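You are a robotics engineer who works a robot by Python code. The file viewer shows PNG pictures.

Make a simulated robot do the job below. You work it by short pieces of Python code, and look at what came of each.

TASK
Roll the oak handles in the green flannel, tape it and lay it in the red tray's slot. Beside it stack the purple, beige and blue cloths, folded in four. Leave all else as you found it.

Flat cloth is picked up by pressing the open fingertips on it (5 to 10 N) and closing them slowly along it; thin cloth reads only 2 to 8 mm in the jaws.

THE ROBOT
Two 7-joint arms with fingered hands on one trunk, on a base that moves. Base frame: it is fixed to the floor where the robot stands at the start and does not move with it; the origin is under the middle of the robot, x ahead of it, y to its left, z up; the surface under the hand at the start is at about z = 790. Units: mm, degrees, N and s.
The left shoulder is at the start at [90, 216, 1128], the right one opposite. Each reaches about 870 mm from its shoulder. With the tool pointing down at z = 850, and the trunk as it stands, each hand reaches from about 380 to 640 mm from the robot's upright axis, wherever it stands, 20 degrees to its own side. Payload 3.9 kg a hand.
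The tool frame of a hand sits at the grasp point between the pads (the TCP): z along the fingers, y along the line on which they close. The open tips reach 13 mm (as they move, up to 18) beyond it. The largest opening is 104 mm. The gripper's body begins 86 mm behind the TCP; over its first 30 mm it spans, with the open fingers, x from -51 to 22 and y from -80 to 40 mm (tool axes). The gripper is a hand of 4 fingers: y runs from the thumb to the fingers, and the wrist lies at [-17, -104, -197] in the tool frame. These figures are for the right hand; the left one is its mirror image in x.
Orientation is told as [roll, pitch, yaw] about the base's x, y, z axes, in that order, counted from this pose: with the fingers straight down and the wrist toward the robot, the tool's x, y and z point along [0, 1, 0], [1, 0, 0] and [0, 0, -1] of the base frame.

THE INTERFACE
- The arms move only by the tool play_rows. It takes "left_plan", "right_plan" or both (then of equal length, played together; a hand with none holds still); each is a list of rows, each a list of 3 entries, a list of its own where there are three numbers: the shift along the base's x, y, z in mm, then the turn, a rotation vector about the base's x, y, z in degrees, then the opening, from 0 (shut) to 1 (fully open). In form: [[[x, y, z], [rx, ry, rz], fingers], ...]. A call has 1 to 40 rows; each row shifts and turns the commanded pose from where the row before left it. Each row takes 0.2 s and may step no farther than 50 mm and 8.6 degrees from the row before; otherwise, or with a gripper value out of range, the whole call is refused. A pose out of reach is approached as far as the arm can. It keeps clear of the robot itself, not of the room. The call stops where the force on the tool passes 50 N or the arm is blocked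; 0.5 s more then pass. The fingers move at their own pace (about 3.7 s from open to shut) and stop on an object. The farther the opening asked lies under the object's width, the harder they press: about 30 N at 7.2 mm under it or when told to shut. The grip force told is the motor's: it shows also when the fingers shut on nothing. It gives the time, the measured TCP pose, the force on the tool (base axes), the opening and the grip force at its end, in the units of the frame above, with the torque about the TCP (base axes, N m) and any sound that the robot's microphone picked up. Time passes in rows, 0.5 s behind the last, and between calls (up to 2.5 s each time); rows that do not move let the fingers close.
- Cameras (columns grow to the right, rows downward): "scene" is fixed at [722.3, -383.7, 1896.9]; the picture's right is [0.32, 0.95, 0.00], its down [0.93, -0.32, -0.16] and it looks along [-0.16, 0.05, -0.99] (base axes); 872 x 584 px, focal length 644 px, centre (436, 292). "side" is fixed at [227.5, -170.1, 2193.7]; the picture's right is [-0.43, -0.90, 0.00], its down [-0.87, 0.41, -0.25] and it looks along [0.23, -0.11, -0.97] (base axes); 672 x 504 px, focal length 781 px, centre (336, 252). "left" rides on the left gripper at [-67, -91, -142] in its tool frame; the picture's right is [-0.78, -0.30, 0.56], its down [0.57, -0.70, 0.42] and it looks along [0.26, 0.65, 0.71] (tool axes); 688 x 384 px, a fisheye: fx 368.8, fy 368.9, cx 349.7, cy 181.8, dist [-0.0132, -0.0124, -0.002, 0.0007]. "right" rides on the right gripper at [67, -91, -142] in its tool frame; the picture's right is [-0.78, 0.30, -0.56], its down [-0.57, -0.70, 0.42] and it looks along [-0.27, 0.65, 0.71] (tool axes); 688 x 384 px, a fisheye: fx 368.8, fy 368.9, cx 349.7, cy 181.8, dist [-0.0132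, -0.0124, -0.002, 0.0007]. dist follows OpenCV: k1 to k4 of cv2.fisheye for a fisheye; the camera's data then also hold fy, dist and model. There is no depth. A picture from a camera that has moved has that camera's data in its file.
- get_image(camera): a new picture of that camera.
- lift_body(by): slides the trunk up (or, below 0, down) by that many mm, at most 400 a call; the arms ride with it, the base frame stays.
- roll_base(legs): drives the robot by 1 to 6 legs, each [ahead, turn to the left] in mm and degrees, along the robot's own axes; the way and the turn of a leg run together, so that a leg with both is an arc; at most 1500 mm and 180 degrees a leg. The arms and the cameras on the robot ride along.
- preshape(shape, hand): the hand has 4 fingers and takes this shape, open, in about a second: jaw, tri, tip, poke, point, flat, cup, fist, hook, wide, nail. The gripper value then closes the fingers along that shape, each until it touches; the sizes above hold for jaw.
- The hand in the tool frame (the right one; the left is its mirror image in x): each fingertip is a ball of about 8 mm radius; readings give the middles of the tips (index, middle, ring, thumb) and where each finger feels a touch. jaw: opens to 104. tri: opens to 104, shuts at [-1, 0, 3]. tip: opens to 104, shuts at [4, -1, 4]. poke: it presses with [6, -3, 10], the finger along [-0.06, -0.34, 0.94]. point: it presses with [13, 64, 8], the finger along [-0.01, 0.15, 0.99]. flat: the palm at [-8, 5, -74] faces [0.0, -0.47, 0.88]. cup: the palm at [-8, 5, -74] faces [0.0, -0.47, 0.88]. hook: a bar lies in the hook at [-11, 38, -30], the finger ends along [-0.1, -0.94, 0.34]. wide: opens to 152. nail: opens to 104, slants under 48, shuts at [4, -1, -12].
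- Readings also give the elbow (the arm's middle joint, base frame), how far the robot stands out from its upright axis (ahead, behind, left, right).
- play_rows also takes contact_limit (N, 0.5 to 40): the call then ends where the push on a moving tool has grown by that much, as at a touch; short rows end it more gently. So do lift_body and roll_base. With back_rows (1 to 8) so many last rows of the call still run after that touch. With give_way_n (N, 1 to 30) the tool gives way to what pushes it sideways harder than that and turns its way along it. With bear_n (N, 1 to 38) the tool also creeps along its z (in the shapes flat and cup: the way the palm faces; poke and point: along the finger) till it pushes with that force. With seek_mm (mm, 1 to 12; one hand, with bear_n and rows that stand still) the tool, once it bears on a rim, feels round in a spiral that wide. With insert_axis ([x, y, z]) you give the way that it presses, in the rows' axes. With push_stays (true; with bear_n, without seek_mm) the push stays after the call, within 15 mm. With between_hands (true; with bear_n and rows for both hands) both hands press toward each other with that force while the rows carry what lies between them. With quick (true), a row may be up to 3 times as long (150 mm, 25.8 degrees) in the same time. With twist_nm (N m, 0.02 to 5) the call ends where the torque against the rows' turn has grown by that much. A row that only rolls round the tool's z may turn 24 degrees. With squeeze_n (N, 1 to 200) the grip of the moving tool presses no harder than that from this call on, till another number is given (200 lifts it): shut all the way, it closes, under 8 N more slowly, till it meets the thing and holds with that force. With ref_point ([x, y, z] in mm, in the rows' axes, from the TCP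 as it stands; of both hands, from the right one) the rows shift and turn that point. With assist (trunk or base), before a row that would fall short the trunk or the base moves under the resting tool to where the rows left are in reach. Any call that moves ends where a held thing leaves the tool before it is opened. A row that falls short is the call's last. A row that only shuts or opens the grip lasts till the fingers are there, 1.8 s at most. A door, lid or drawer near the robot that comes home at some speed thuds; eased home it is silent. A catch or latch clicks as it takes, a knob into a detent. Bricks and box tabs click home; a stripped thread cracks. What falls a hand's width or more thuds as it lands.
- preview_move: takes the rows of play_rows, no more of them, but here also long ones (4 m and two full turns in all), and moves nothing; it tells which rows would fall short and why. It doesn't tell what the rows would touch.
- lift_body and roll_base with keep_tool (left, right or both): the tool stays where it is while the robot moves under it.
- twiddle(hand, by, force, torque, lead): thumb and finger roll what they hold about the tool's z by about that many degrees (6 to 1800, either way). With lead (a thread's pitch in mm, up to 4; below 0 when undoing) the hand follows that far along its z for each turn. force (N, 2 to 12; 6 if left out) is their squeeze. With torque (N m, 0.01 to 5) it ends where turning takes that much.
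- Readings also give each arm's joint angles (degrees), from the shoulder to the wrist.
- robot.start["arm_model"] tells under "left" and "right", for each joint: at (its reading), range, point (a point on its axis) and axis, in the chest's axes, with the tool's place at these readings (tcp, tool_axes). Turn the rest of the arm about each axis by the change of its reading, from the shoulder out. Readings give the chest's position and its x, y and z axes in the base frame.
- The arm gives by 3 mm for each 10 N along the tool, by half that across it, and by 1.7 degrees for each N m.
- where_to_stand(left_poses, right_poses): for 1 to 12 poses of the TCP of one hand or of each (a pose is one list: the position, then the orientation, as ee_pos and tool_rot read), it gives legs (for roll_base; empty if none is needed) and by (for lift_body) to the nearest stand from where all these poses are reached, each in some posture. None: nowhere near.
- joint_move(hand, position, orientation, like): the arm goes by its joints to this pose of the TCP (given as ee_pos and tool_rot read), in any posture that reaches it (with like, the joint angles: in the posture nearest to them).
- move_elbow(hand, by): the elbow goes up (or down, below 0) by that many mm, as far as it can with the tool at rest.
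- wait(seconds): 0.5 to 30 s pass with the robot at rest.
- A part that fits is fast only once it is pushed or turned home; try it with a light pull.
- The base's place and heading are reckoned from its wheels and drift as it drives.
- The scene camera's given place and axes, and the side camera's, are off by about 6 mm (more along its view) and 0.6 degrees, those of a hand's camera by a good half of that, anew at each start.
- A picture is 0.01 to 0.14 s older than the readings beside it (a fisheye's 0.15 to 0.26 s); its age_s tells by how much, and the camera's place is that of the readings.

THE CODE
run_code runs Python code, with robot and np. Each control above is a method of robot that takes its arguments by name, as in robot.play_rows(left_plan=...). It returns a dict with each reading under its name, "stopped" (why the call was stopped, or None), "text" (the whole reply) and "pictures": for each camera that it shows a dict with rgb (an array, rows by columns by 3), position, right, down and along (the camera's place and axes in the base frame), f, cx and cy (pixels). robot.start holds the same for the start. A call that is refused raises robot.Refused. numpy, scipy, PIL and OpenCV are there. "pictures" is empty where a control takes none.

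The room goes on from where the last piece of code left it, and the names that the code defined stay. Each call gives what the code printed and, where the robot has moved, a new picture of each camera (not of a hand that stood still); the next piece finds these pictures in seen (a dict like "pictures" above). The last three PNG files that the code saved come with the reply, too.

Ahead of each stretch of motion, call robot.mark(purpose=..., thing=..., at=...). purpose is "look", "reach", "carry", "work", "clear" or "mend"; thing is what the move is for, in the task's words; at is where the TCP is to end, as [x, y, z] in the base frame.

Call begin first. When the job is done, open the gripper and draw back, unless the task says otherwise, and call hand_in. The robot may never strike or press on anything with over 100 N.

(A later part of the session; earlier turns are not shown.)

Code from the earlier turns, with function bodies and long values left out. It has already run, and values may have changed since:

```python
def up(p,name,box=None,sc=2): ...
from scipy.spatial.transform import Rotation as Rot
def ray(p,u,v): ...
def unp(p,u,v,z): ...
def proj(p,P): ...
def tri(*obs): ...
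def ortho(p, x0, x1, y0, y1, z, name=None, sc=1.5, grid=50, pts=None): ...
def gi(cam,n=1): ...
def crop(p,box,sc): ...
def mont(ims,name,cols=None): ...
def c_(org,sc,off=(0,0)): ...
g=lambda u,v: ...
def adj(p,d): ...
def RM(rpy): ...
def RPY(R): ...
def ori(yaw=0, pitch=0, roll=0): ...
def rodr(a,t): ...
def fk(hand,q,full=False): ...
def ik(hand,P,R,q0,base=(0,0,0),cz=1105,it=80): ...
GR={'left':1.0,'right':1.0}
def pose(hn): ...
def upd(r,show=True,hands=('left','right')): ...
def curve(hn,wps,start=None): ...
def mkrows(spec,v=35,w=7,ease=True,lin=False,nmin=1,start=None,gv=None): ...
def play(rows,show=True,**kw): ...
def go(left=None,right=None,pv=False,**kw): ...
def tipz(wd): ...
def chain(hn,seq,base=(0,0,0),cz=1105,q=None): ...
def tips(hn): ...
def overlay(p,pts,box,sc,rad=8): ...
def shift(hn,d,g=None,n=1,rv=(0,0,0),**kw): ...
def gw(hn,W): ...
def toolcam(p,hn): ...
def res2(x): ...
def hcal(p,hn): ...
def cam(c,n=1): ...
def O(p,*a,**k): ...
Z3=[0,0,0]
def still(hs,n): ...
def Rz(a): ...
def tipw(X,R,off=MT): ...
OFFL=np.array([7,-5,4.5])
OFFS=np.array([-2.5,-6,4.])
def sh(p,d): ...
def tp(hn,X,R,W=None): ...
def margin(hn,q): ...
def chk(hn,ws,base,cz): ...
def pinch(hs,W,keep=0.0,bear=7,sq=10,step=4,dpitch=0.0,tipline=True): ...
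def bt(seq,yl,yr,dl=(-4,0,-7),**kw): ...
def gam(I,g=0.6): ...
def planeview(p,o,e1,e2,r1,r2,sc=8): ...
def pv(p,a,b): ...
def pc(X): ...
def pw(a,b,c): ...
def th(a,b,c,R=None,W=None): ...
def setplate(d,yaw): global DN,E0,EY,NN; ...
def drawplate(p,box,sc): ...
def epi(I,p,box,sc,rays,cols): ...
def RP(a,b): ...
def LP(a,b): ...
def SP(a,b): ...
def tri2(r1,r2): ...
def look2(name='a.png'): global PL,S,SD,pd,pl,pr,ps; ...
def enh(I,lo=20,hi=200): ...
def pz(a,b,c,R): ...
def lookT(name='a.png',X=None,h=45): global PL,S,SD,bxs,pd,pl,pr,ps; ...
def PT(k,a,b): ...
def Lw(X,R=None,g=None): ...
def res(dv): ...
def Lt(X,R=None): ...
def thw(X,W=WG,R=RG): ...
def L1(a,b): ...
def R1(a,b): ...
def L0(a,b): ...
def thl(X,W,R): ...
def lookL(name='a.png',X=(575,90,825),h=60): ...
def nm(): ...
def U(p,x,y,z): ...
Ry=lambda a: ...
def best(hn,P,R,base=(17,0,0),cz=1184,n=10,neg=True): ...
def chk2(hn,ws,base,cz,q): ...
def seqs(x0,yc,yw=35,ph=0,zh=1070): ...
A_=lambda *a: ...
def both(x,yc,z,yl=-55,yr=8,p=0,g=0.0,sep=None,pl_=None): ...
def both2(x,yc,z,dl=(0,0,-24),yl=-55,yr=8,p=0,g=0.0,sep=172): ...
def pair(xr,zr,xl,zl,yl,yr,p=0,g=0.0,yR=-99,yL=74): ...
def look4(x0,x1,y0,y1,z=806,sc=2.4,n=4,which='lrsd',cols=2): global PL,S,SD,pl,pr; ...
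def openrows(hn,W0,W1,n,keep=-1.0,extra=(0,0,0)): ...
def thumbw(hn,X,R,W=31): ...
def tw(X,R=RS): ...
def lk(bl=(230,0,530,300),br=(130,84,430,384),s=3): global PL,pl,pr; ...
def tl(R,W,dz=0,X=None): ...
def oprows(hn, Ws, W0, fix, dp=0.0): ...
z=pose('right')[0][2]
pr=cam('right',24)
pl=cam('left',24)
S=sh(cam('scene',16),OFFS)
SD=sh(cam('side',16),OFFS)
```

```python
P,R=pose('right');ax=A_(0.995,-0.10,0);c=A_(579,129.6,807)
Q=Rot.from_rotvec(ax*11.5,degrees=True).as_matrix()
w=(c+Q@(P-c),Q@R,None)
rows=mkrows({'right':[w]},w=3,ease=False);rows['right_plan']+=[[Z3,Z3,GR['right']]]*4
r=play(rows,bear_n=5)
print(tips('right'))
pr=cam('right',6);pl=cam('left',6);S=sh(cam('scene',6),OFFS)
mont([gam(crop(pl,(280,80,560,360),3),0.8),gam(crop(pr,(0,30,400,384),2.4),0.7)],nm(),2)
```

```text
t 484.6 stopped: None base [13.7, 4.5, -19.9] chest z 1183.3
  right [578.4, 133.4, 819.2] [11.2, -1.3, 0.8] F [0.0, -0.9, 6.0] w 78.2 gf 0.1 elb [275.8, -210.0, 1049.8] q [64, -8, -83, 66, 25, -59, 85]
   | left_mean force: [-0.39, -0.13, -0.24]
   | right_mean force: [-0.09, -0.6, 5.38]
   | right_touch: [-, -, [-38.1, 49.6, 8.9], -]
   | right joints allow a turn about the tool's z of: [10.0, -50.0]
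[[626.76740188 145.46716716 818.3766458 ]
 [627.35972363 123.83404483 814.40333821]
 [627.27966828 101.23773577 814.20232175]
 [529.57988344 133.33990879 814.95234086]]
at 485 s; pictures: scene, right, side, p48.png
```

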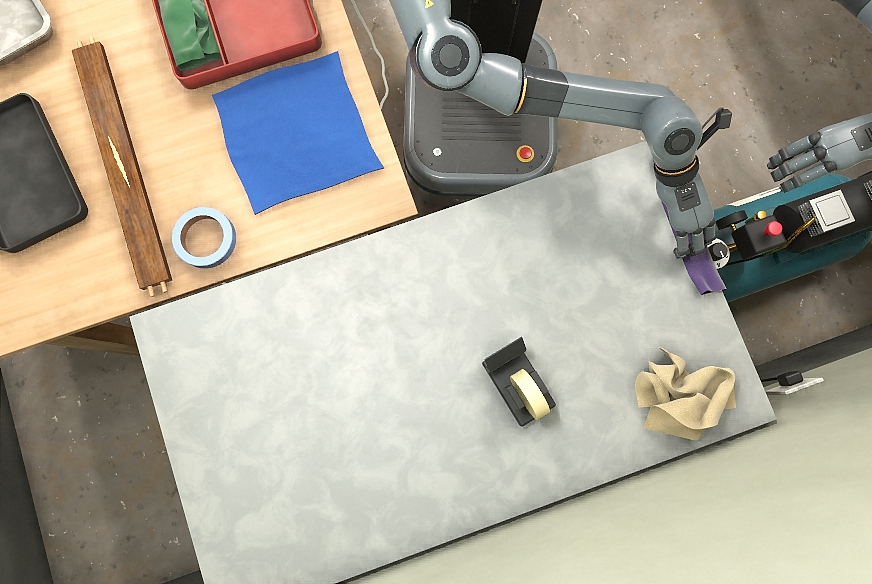

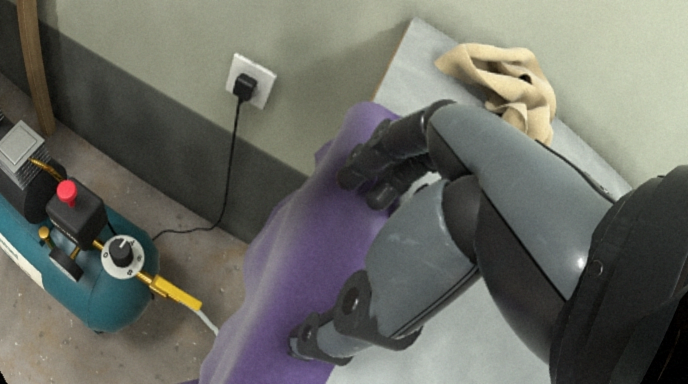

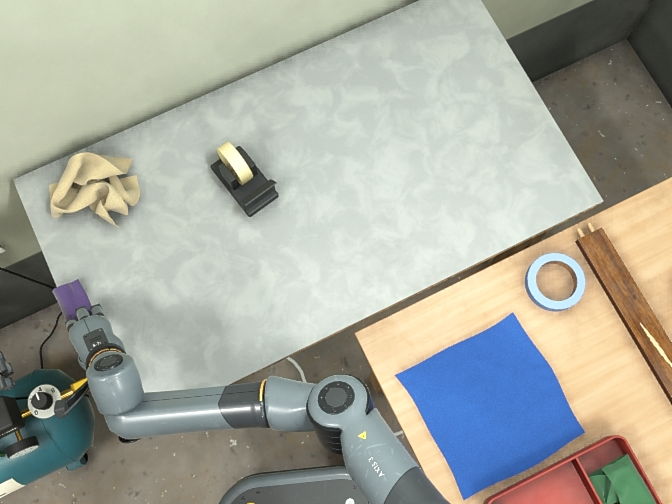

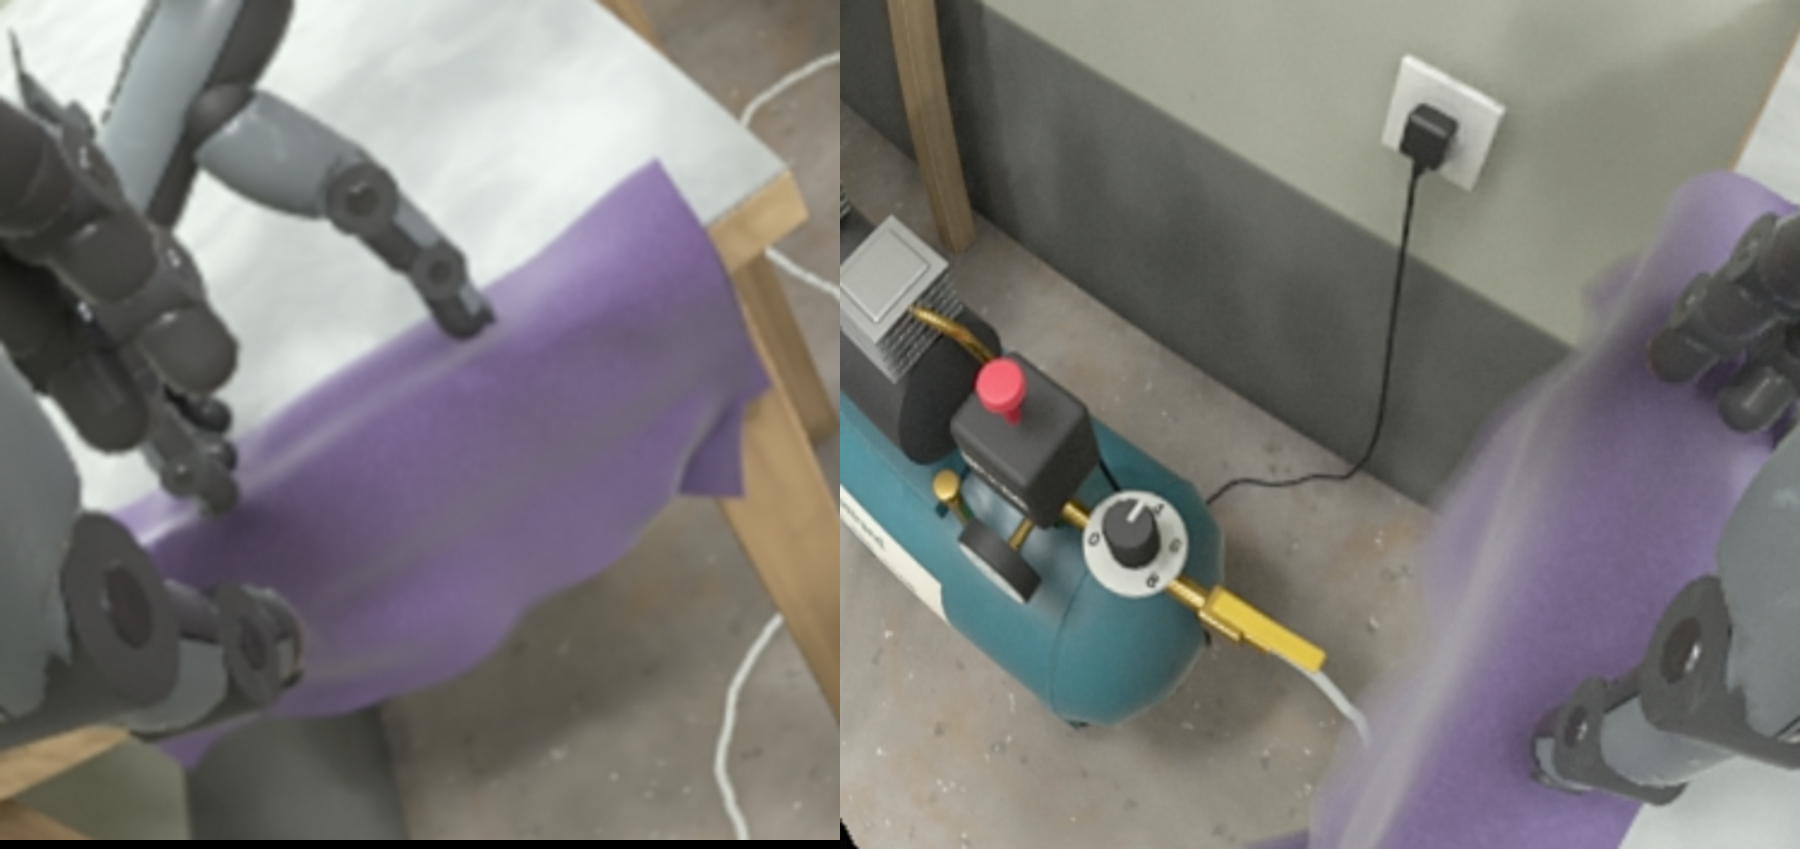

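```python
robot.mark(purpose="work",thing="purple cloth, drawn back onto the table",at=[575,-40,818])
w0=(A_(578.5,135,817.8),ori(0.8,0,0),None)
rows=mkrows({'right':[w0]},w=4,ease=False)
r2=mkrows({'right':[(A_(575,-40,817.8),ori(0.8,0,0),None)]},v=16,start={'right':(w0[0],w0[1])})
r=play({'right_plan':rows['right_plan']+r2['right_plan']},bear_n=5)
look4(420,740,-110,150,sc=2.7,n=6)
```

```text
t 489.0 stopped: None base [13.7, 4.5, -19.9] chest z 1182.8
  right [574.4, -39.0, 819.8] [0.0, -0.3, 1.2] F [-0.1, 1.5, 6.9] w 78.9 gf 0.2 elb [268.1, -337.9, 1069.9] q [65, 18, -85, 90, 28, -65, 79]
   | right joints allow a turn about the tool's z of: [70.0, -50.0]
at 489 s; pictures: scene, right, side, p49.png
```

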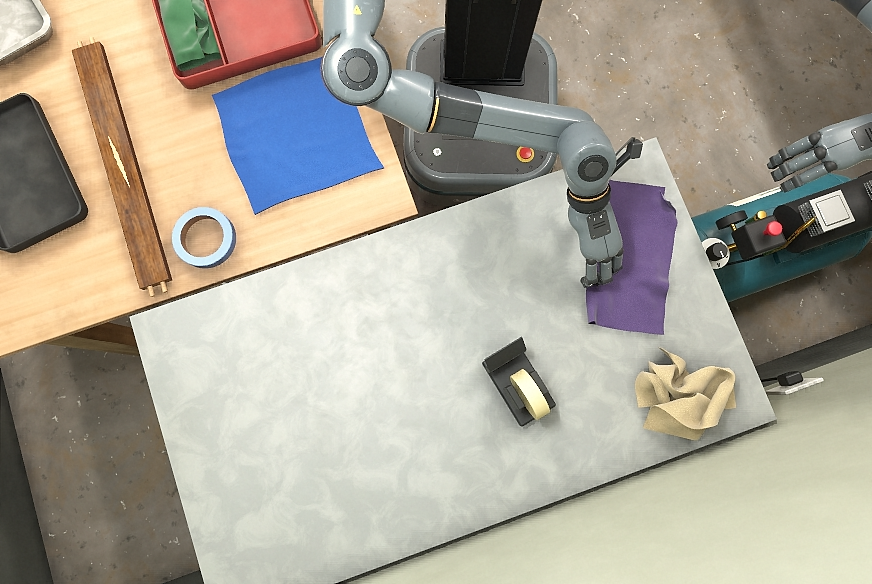

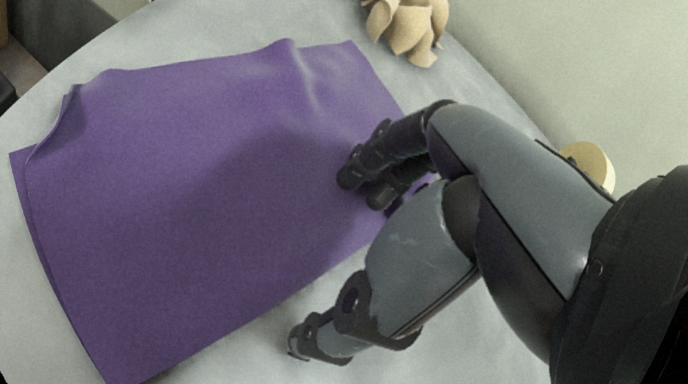

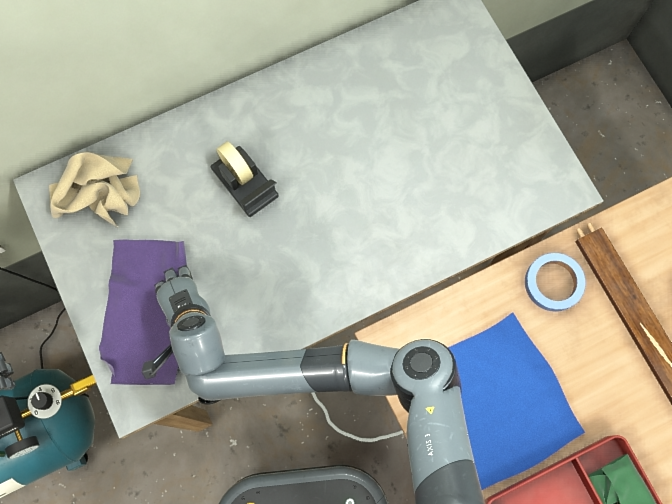

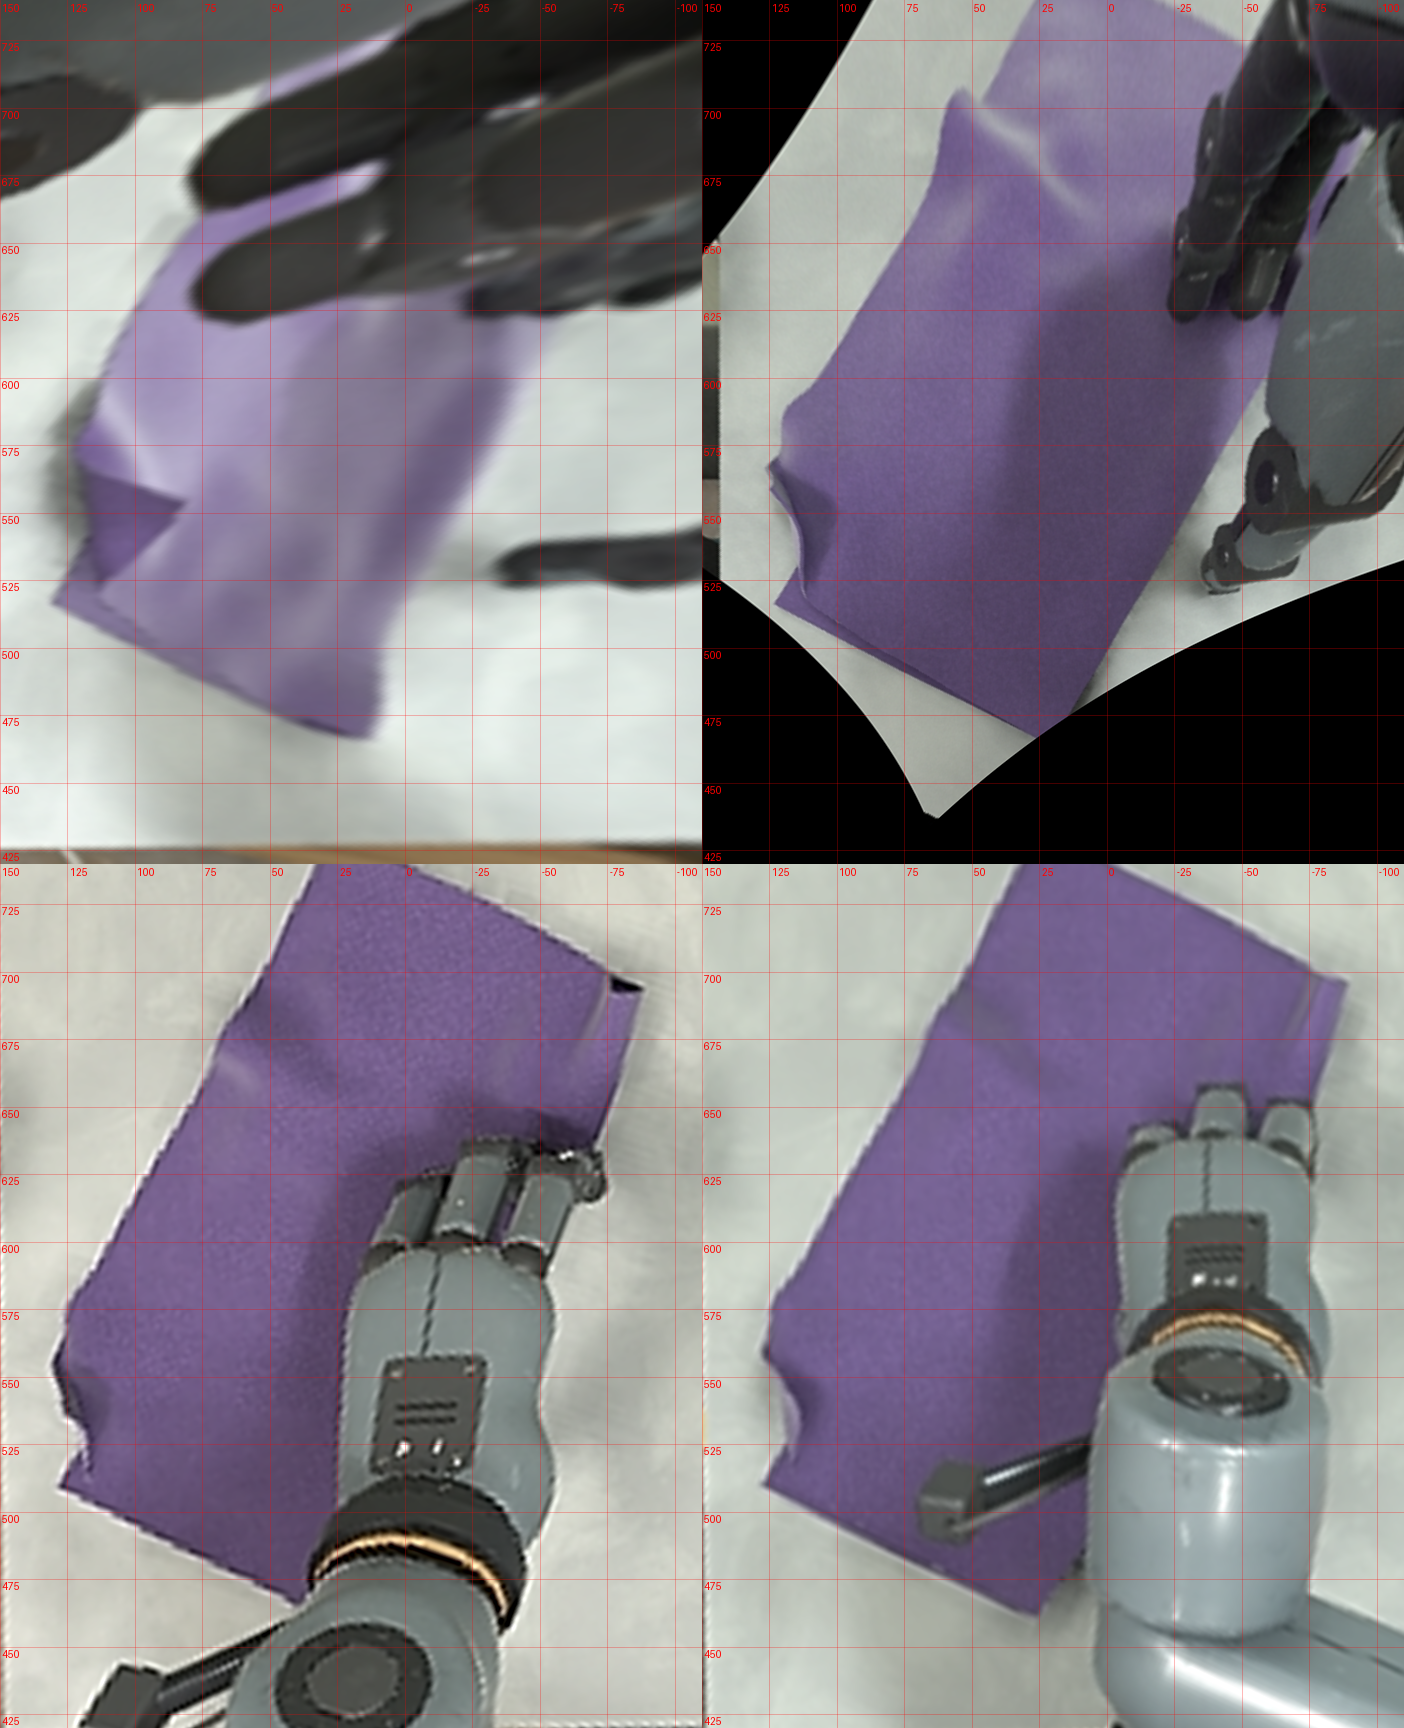

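```python
robot.mark(purpose="work",thing="purple cloth's standing corner",at=[535,130,814])
Rl=ori(-82,0,0)
L=[(A_(550,170,895),ori(-85,-8,0),gw('left',15)),(A_(540,95,868),Rl,0.0),(A_(538,92,832),Rl,0.0),(A_(537,104,823),Rl,0.0),(A_(533,131,820),Rl,0.0)]
r=go(left=L,v=[30,25,14,8,7],w=8,squeeze_n=5)
r=play(still(['left'],6),bear_n=5)
print(tips('left')+OFFL)
r=go(left=[(A_(531,140,835),Rl,0.0),(A_(530,215,915),ori(-85,-12,0),gw('left',36))],v=[10,28])
look4(440,780,-110,160,sc=2.6,n=6,which='rs')
```

```text
t 492.8 stopped: None base [13.7, 4.5, -19.9] chest z 1182.8
  left [533.5, 130.7, 820.0] [-0.1, 0.1, -82.2] F [-0.4, -0.3, -0.3] w 0.0 gf 5.0 elb [218.9, 383.8, 979.0] q [-8, 45, 2, 120, 73, -77, -44]
   | left joints allow a turn about the tool's z of: [170.0, -110.0]
t 494.1 stopped: None base [13.7, 4.5, -19.9] chest z 1182.9
  left [533.0, 130.3, 812.9] [0.1, -0.1, -82.2] F [-0.3, 0.1, 6.4] w 0.0 gf 5.2 elb [217.2, 382.9, 977.0] q [-9, 45, 1, 119, 72, -76, -45]
   | left_mean force: [-0.21, -0.3, 1.56]
   | right_mean force: [0.23, 1.31, 6.46]
   | left joints allow a turn about the tool's z of: [160.0, -110.0]
[[533.28222949 121.34417171 813.09268274]
 [550.94329988 125.78216712 813.12078248]
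 [568.57694952 128.90937632 816.05079324]
 [539.28196926 132.05914488 813.98849119]]
t 496.3 stopped: None base [13.7, 4.5, -19.9] chest z 1182.8
  left [530.2, 215.8, 913.1] [0.1, -11.8, -84.7] F [-0.2, -0.1, -0.2] w 34.7 gf 0.0 elb [195.1, 407.1, 998.1] q [-15, 47, 28, 118, 98, -89, -56]
   | left joints allow a turn about the tool's z of: [140.0, -140.0]
at 496 s; pictures: scene, left, side, p50.png
```

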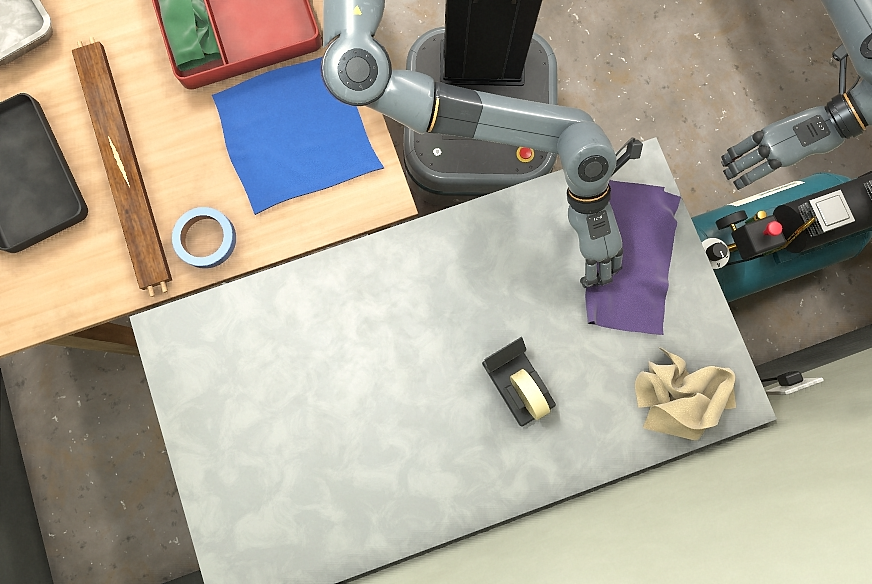

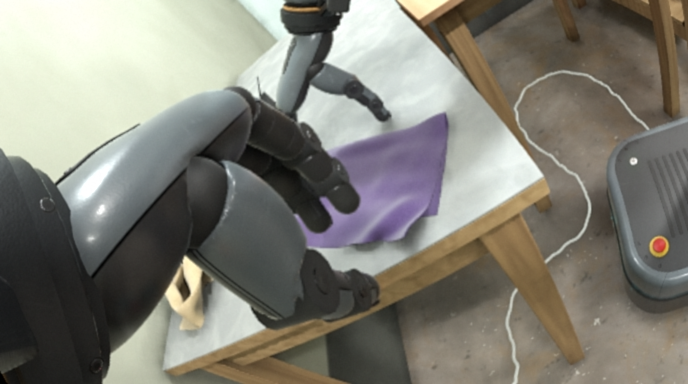

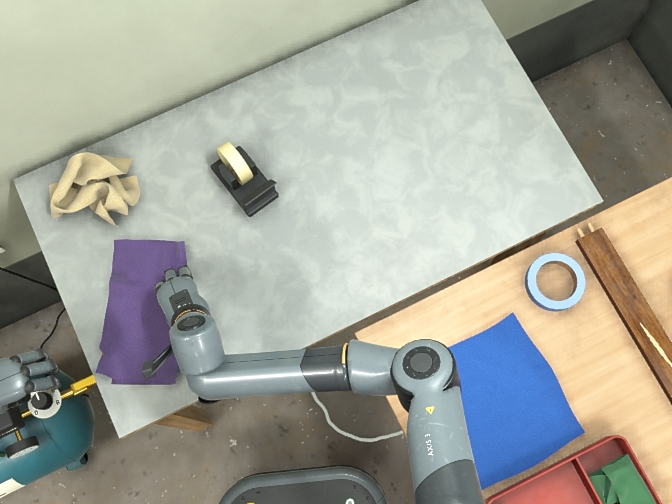

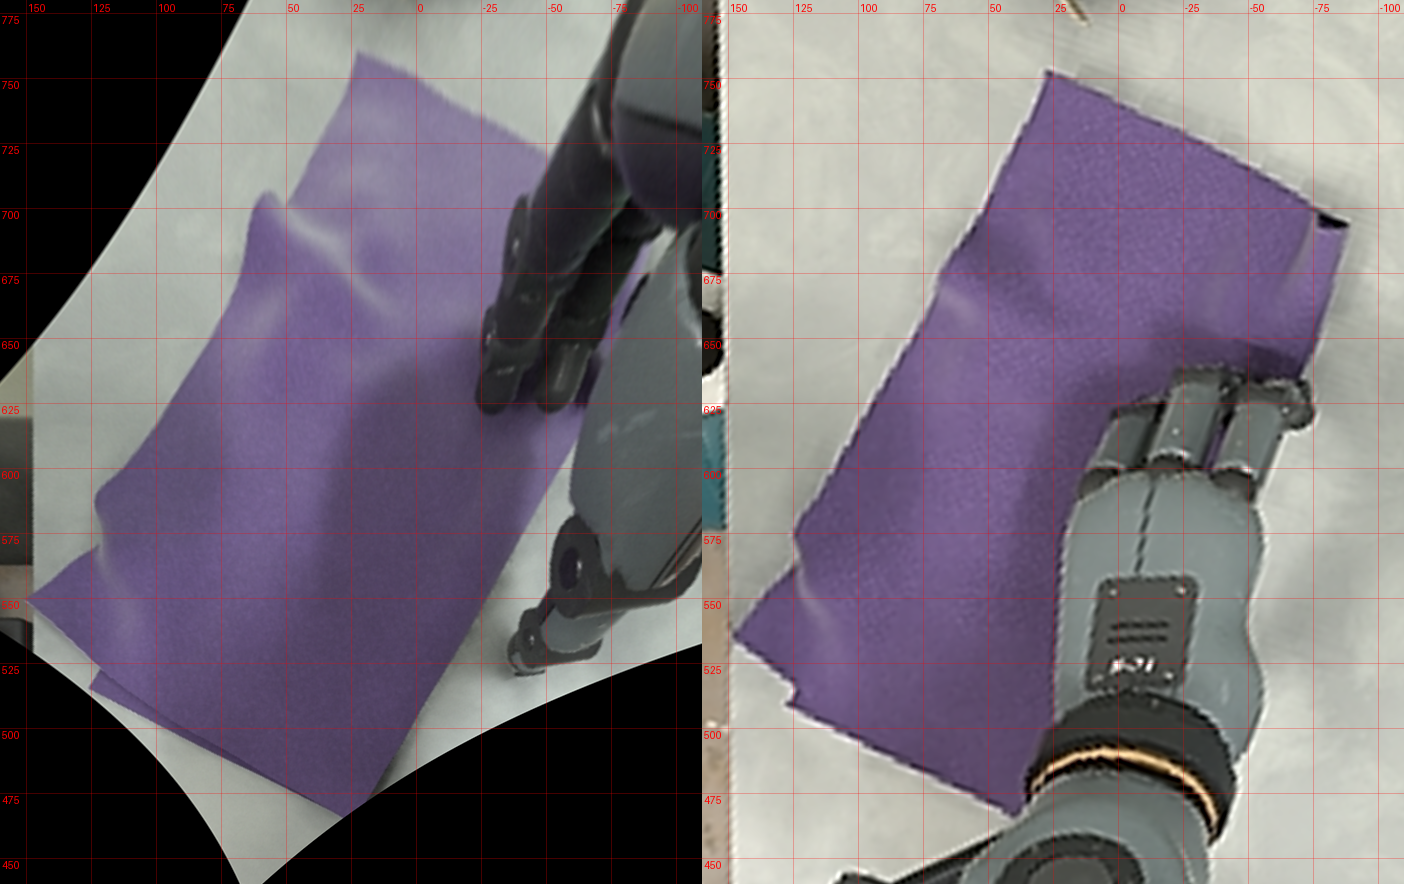

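```python
robot.mark(purpose="reach",thing="middle of the half-folded purple cloth",at=[608,29,820])
Rc=ori(-25.4,0,0)
r=go(right=[(A_(576,-36,838),ori(-2,0,0),gw('right',72)),(A_(598,10,848),ori(-18,0,0),gw('right',52)),(A_(608,28.5,832),Rc,gw('right',44))],v=[9,14,9],w=6,gv=0.06)
r=play(still(['right'],7),bear_n=7)
look4(440,780,-110,160,sc=2.6,n=4,which='rs')
print(tips('right'))
```

```text
t 499.0 stopped: None base [13.7, 4.5, -19.9] chest z 1183.1
  right [606.8, 27.3, 828.6] [0.1, 0.9, -25.6] F [-0.3, -0.4, -0.3] w 44.9 gf 0.1 elb [295.0, -216.9, 1089.0] q [74, -5, -86, 64, 36, -78, 100]
   | right joints allow a turn about the tool's z of: [10.0, -110.0]
t 500.6 stopped: None base [13.7, 4.5, -19.9] chest z 1183.1
  right [607.3, 27.8, 818.6] [0.3, 0.3, -25.6] F [-0.8, -1.5, 6.8] w 44.9 gf 0.1 elb [293.3, -212.9, 1083.9] q [73, -6, -87, 62, 35, -77, 100]
   | left_mean force: [-0.22, -0.2, -0.12]
   | right_mean force: [-0.52, -0.64, 2.72]
   | right joints allow a turn about the tool's z of: [10.0, -70.0]
[[638.35205587  23.92306879 814.49643687]
 [629.22410441   5.56352691 814.69066364]
 [620.3468953  -13.933845   818.27641973]
 [578.62553165  40.89177934 815.56187905]]
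at 501 s; pictures: scene, right, side, p51.png
```

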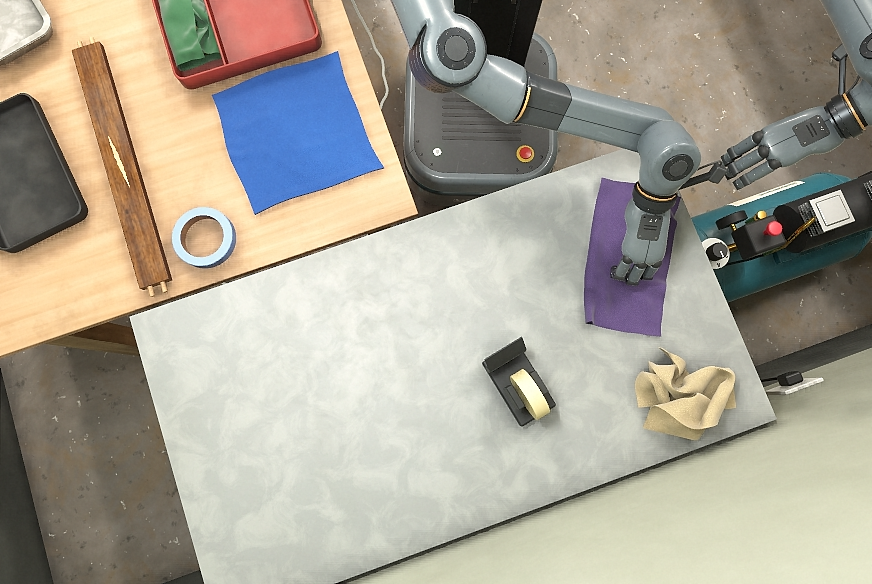

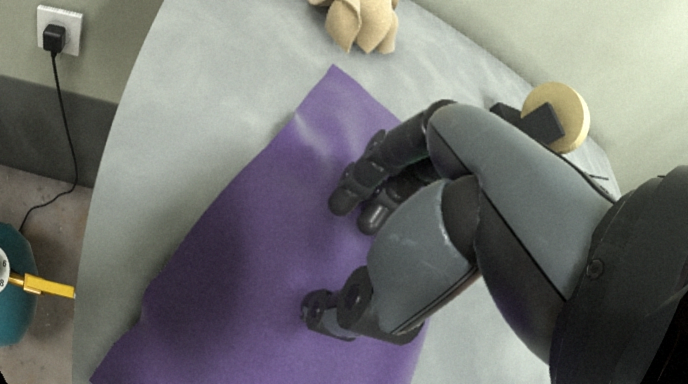

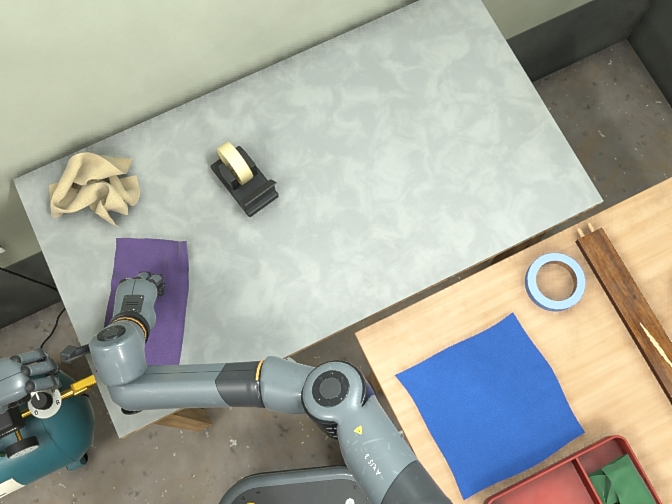

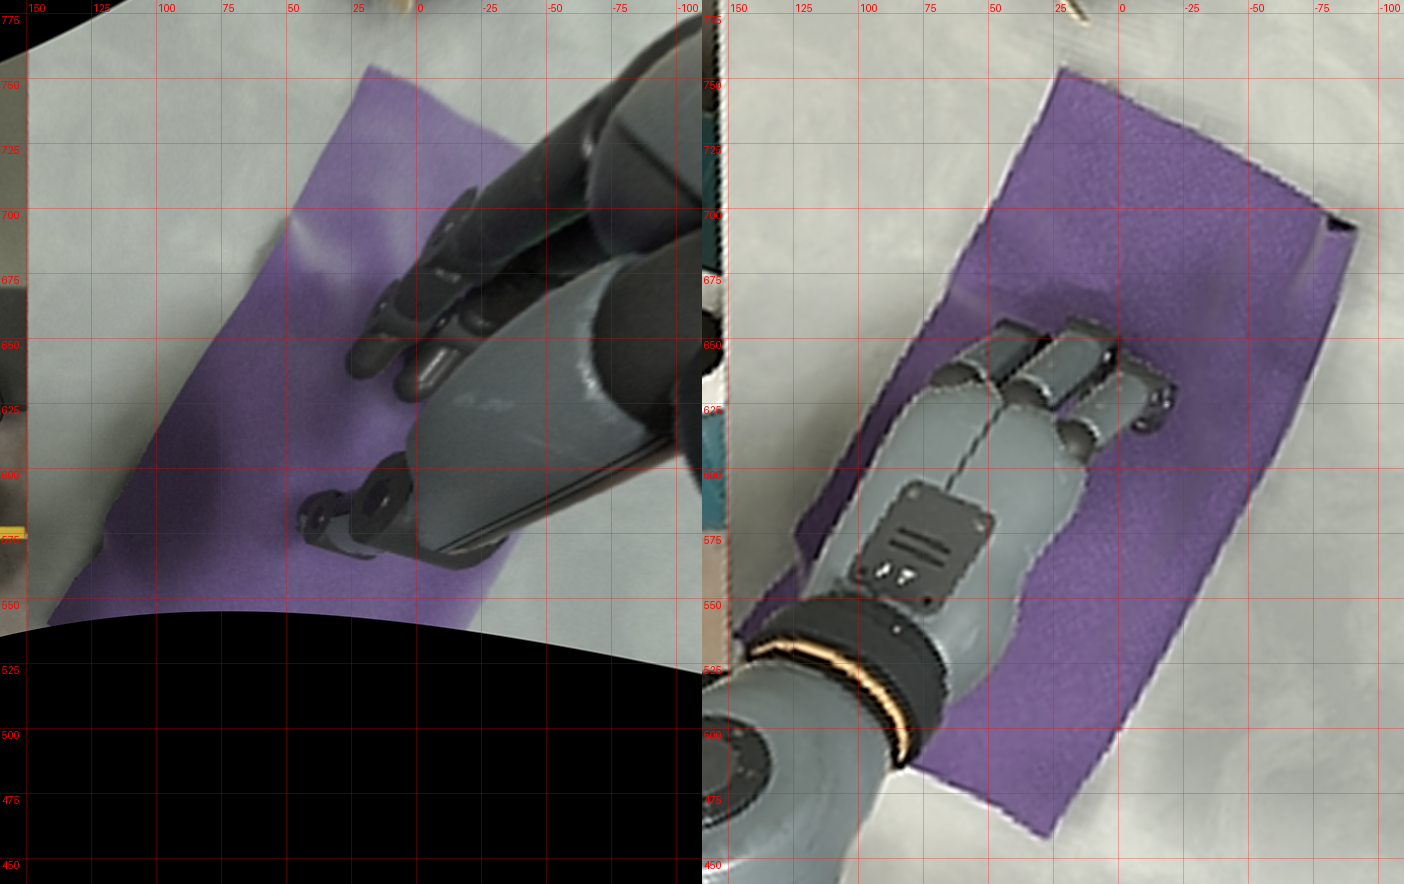

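```python
r=pinch(['right'],45,keep=0.3,sq=22,bear=7,tipline=False)
lk(bl=(280,60,560,340),br=(100,40,440,380),s=2.7)
```

```text
t 504.6 stopped: None base [13.7, 4.5, -19.9] chest z 1183.0
  right [611.6, 25.3, 817.9] [0.3, 0.6, -25.4] F [-1.6, 0.3, 7.9] w 6.9 gf 21.6 elb [292.9, -212.0, 1083.8] q [73, -6, -87, 61, 36, -76, 99]
   | left_mean force: [-0.37, -0.19, -0.21]
   | right_mean force: [-1.27, -0.05, 7.91]
   | right joints allow a turn about the tool's z of: [10.0, -70.0]
at 505 s; pictures: scene, right, side, p52.png
```

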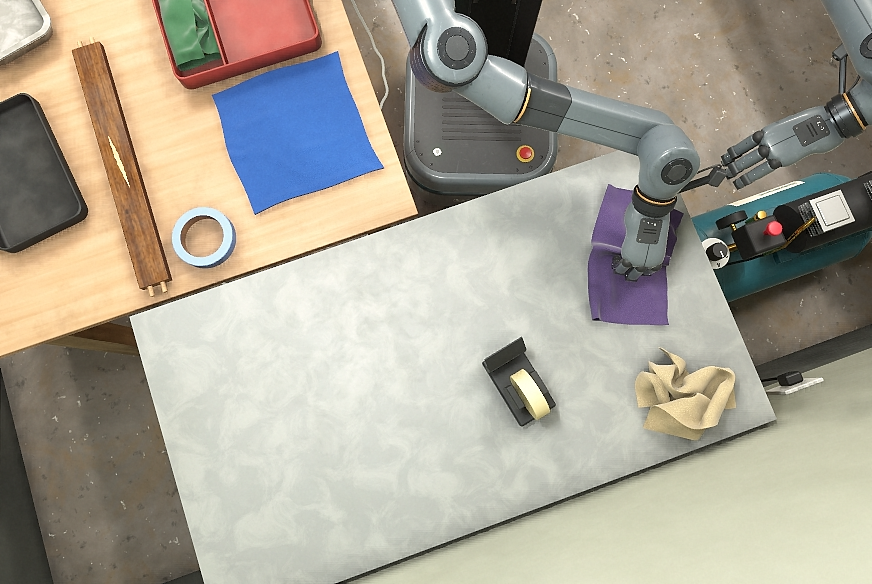

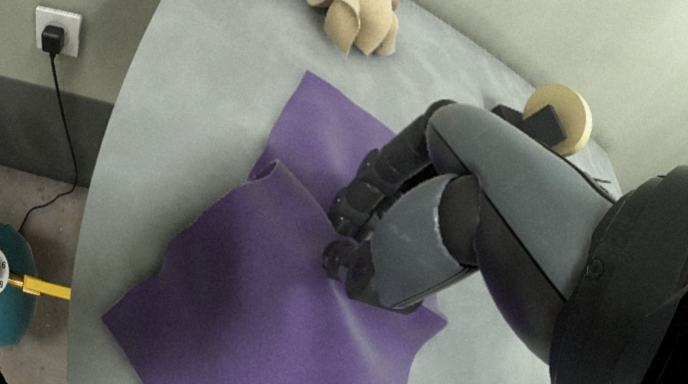

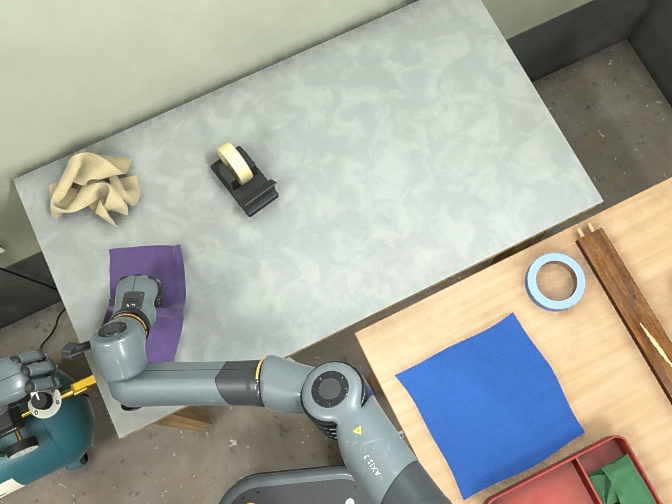

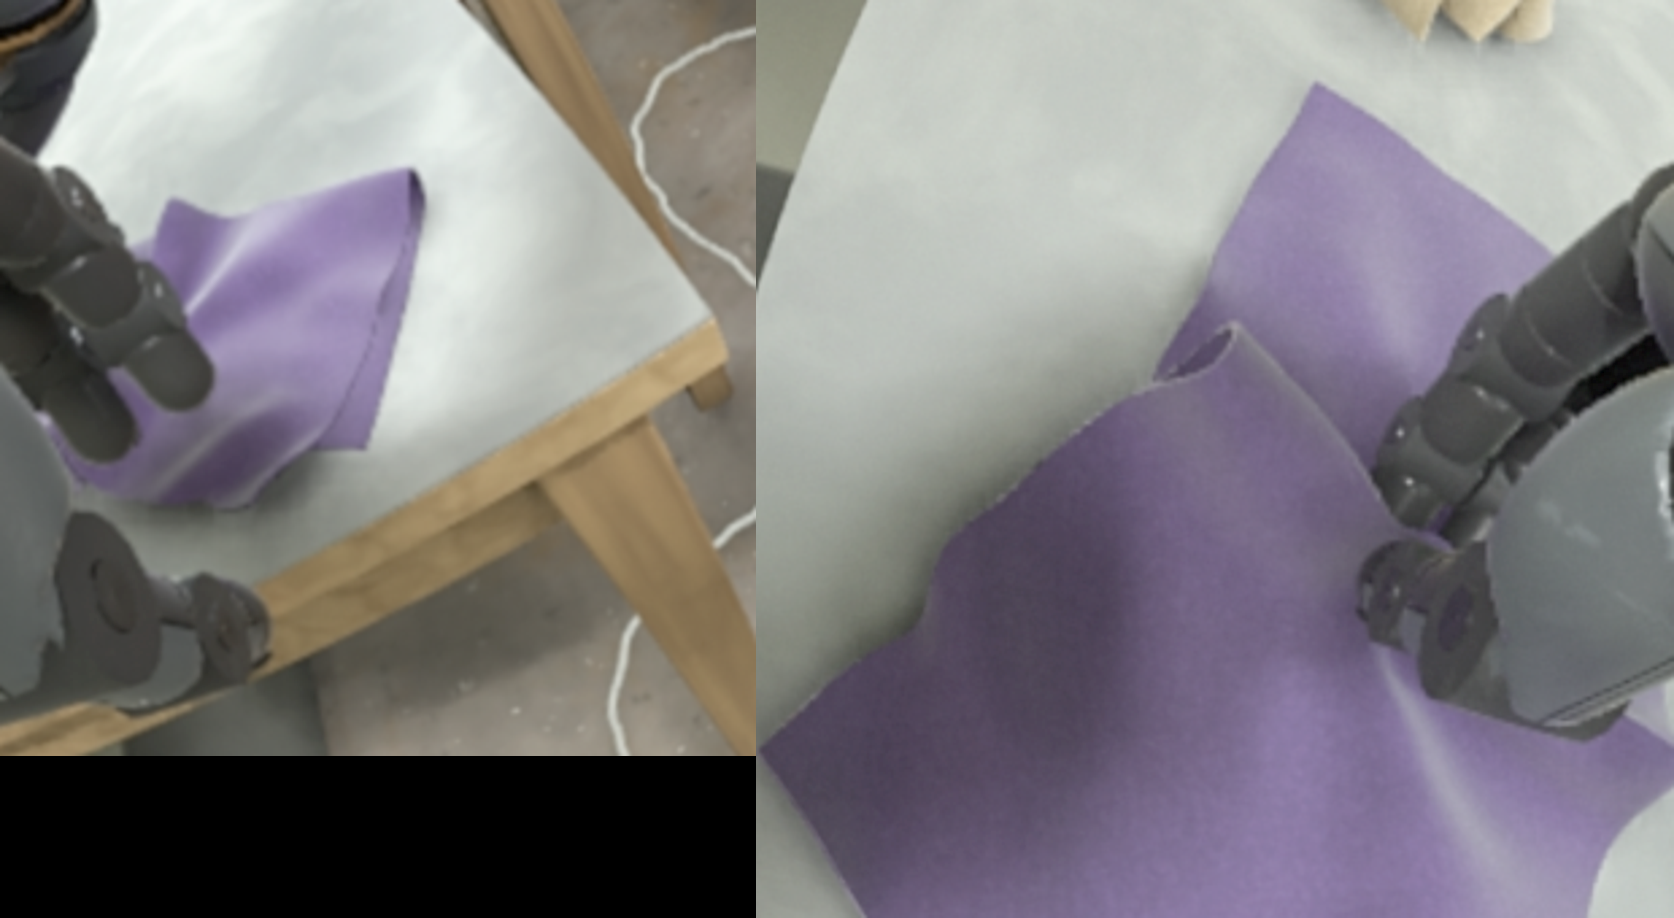

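```python
robot.mark(purpose="carry",thing="purple cloth, folded in four, to the red tray",at=[-92,-462,812])
r=go(right=[(A_(611,24,832),Rc,0.0),(A_(606,10,866),ori(-22,0,0),0.0)],v=[5,10],squeeze_n=22)
lk(bl=(260,60,540,340),br=(100,40,440,380),s=2.7)
```

```text
t 506.7 stopped: None base [13.7, 4.5, -19.9] chest z 1182.4
  right [606.6, 9.0, 862.6] [-0.1, 0.0, -22.5] F [-0.1, -0.2, -0.2] w 6.7 gf 22.3 elb [312.0, -249.0, 1139.9] q [84, 3, -92, 75, 46, -76, 103]
   | right joints allow a turn about the tool's z of: [30.0, -70.0]
at 507 s; pictures: scene, right, side, p53.png
```

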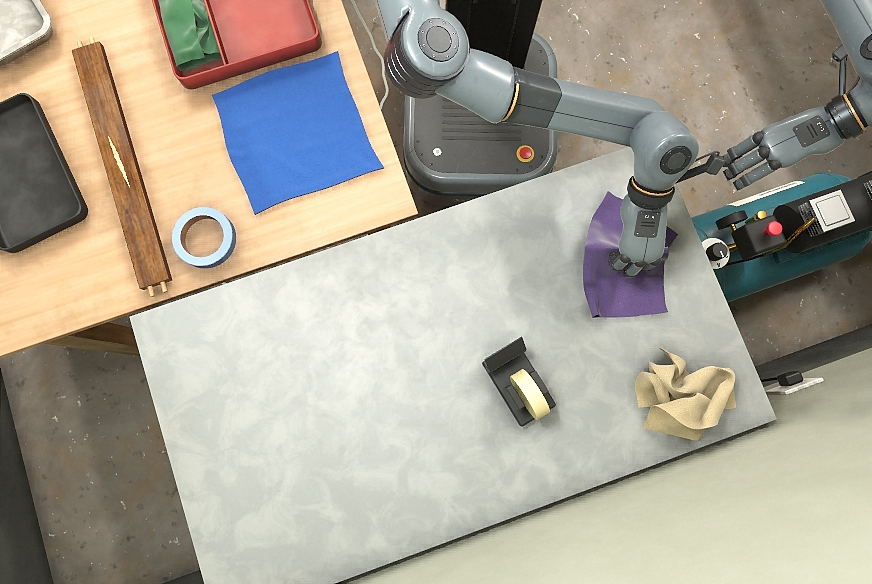

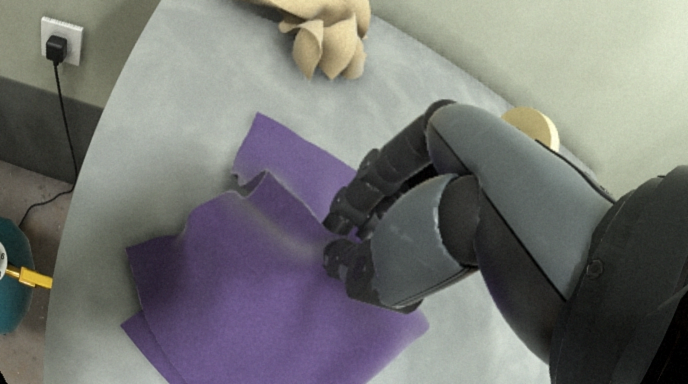

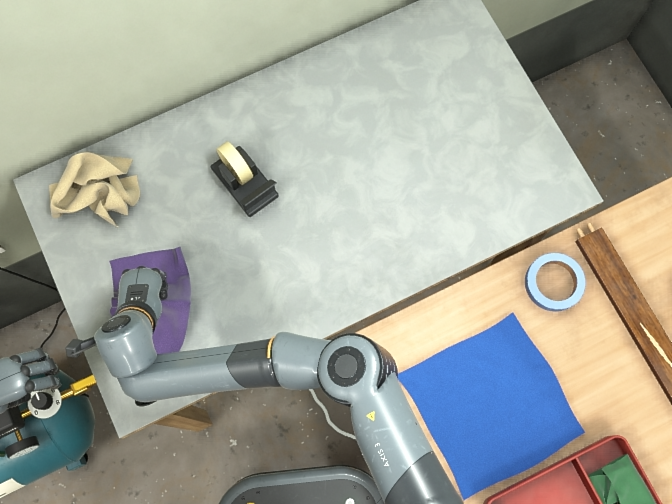

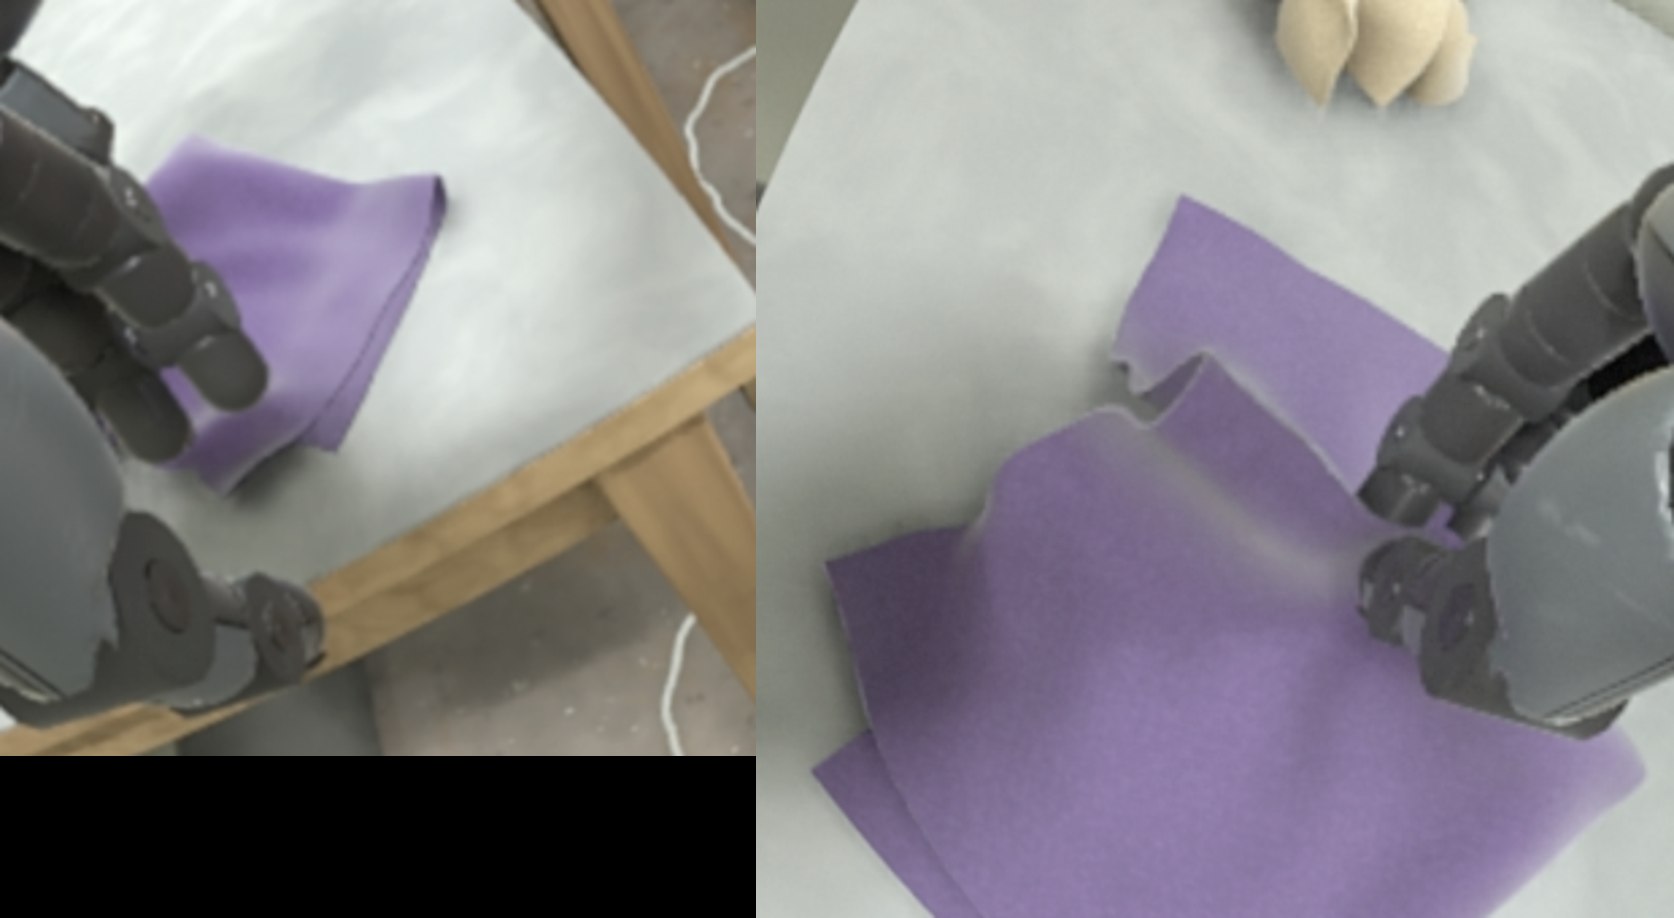

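```python
import inspect
print(pose('right'), pose('left'), GR)
```

```text
(array([606.6,   9. , 862.6]), array([[ 3.82682850e-01,  9.23879533e-01, -6.67908250e-04],
       [ 9.23878125e-01, -3.82683432e-01, -1.61247315e-03],
       [-1.74532837e-03, -5.42101086e-20, -9.99998477e-01]])) (array([530.5, 215.5, 912.8]), array([[ 0.9957247 ,  0.09045139,  0.01873158],
       [ 0.09237059, -0.97503634, -0.20192032],
       [ 0.        ,  0.2027873 , -0.97922281]])) {'left': 0.34951456310679613, 'right': 0.0}
at 507 s; pictures: none, as the robot has not moved
```

```python
robot.mark(purpose="carry",thing="purple cloth",at=[600,9,975])
P,R=pose('right')
go(right=[(A_(603,9,975),R,0.0)],v=14)
pr=cam('right',6);pl=cam('left',6);S=sh(cam('scene',4),OFFS);SD=sh(cam('side',4),OFFS)
mont([gam(crop(pl,(0,0,688,384),1.5),0.8),gam(crop(pr,(0,0,688,384),1.5),0.7)],nm(),1)
mont([O(S,480,760,-130,150,880,sc=2.4,grid=25),O(SD,480,760,-130,150,880,sc=2.4,grid=25)],nm(),2)
```

```text
t 509.2 stopped: None base [13.7, 4.5, -19.9] chest z 1182.4
  right [603.5, 8.8, 974.6] [-0.2, 0.0, -22.5] F [-0.3, -0.5, -0.2] w 6.7 gf 22.0 elb [316.9, -266.1, 1189.9] q [91, 9, -82, 83, 52, -85, 99]
   | right joints allow a turn about the tool's z of: [40.0, -130.0]
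at 510 s; pictures: scene, right, side, p54.png, p55.png
```

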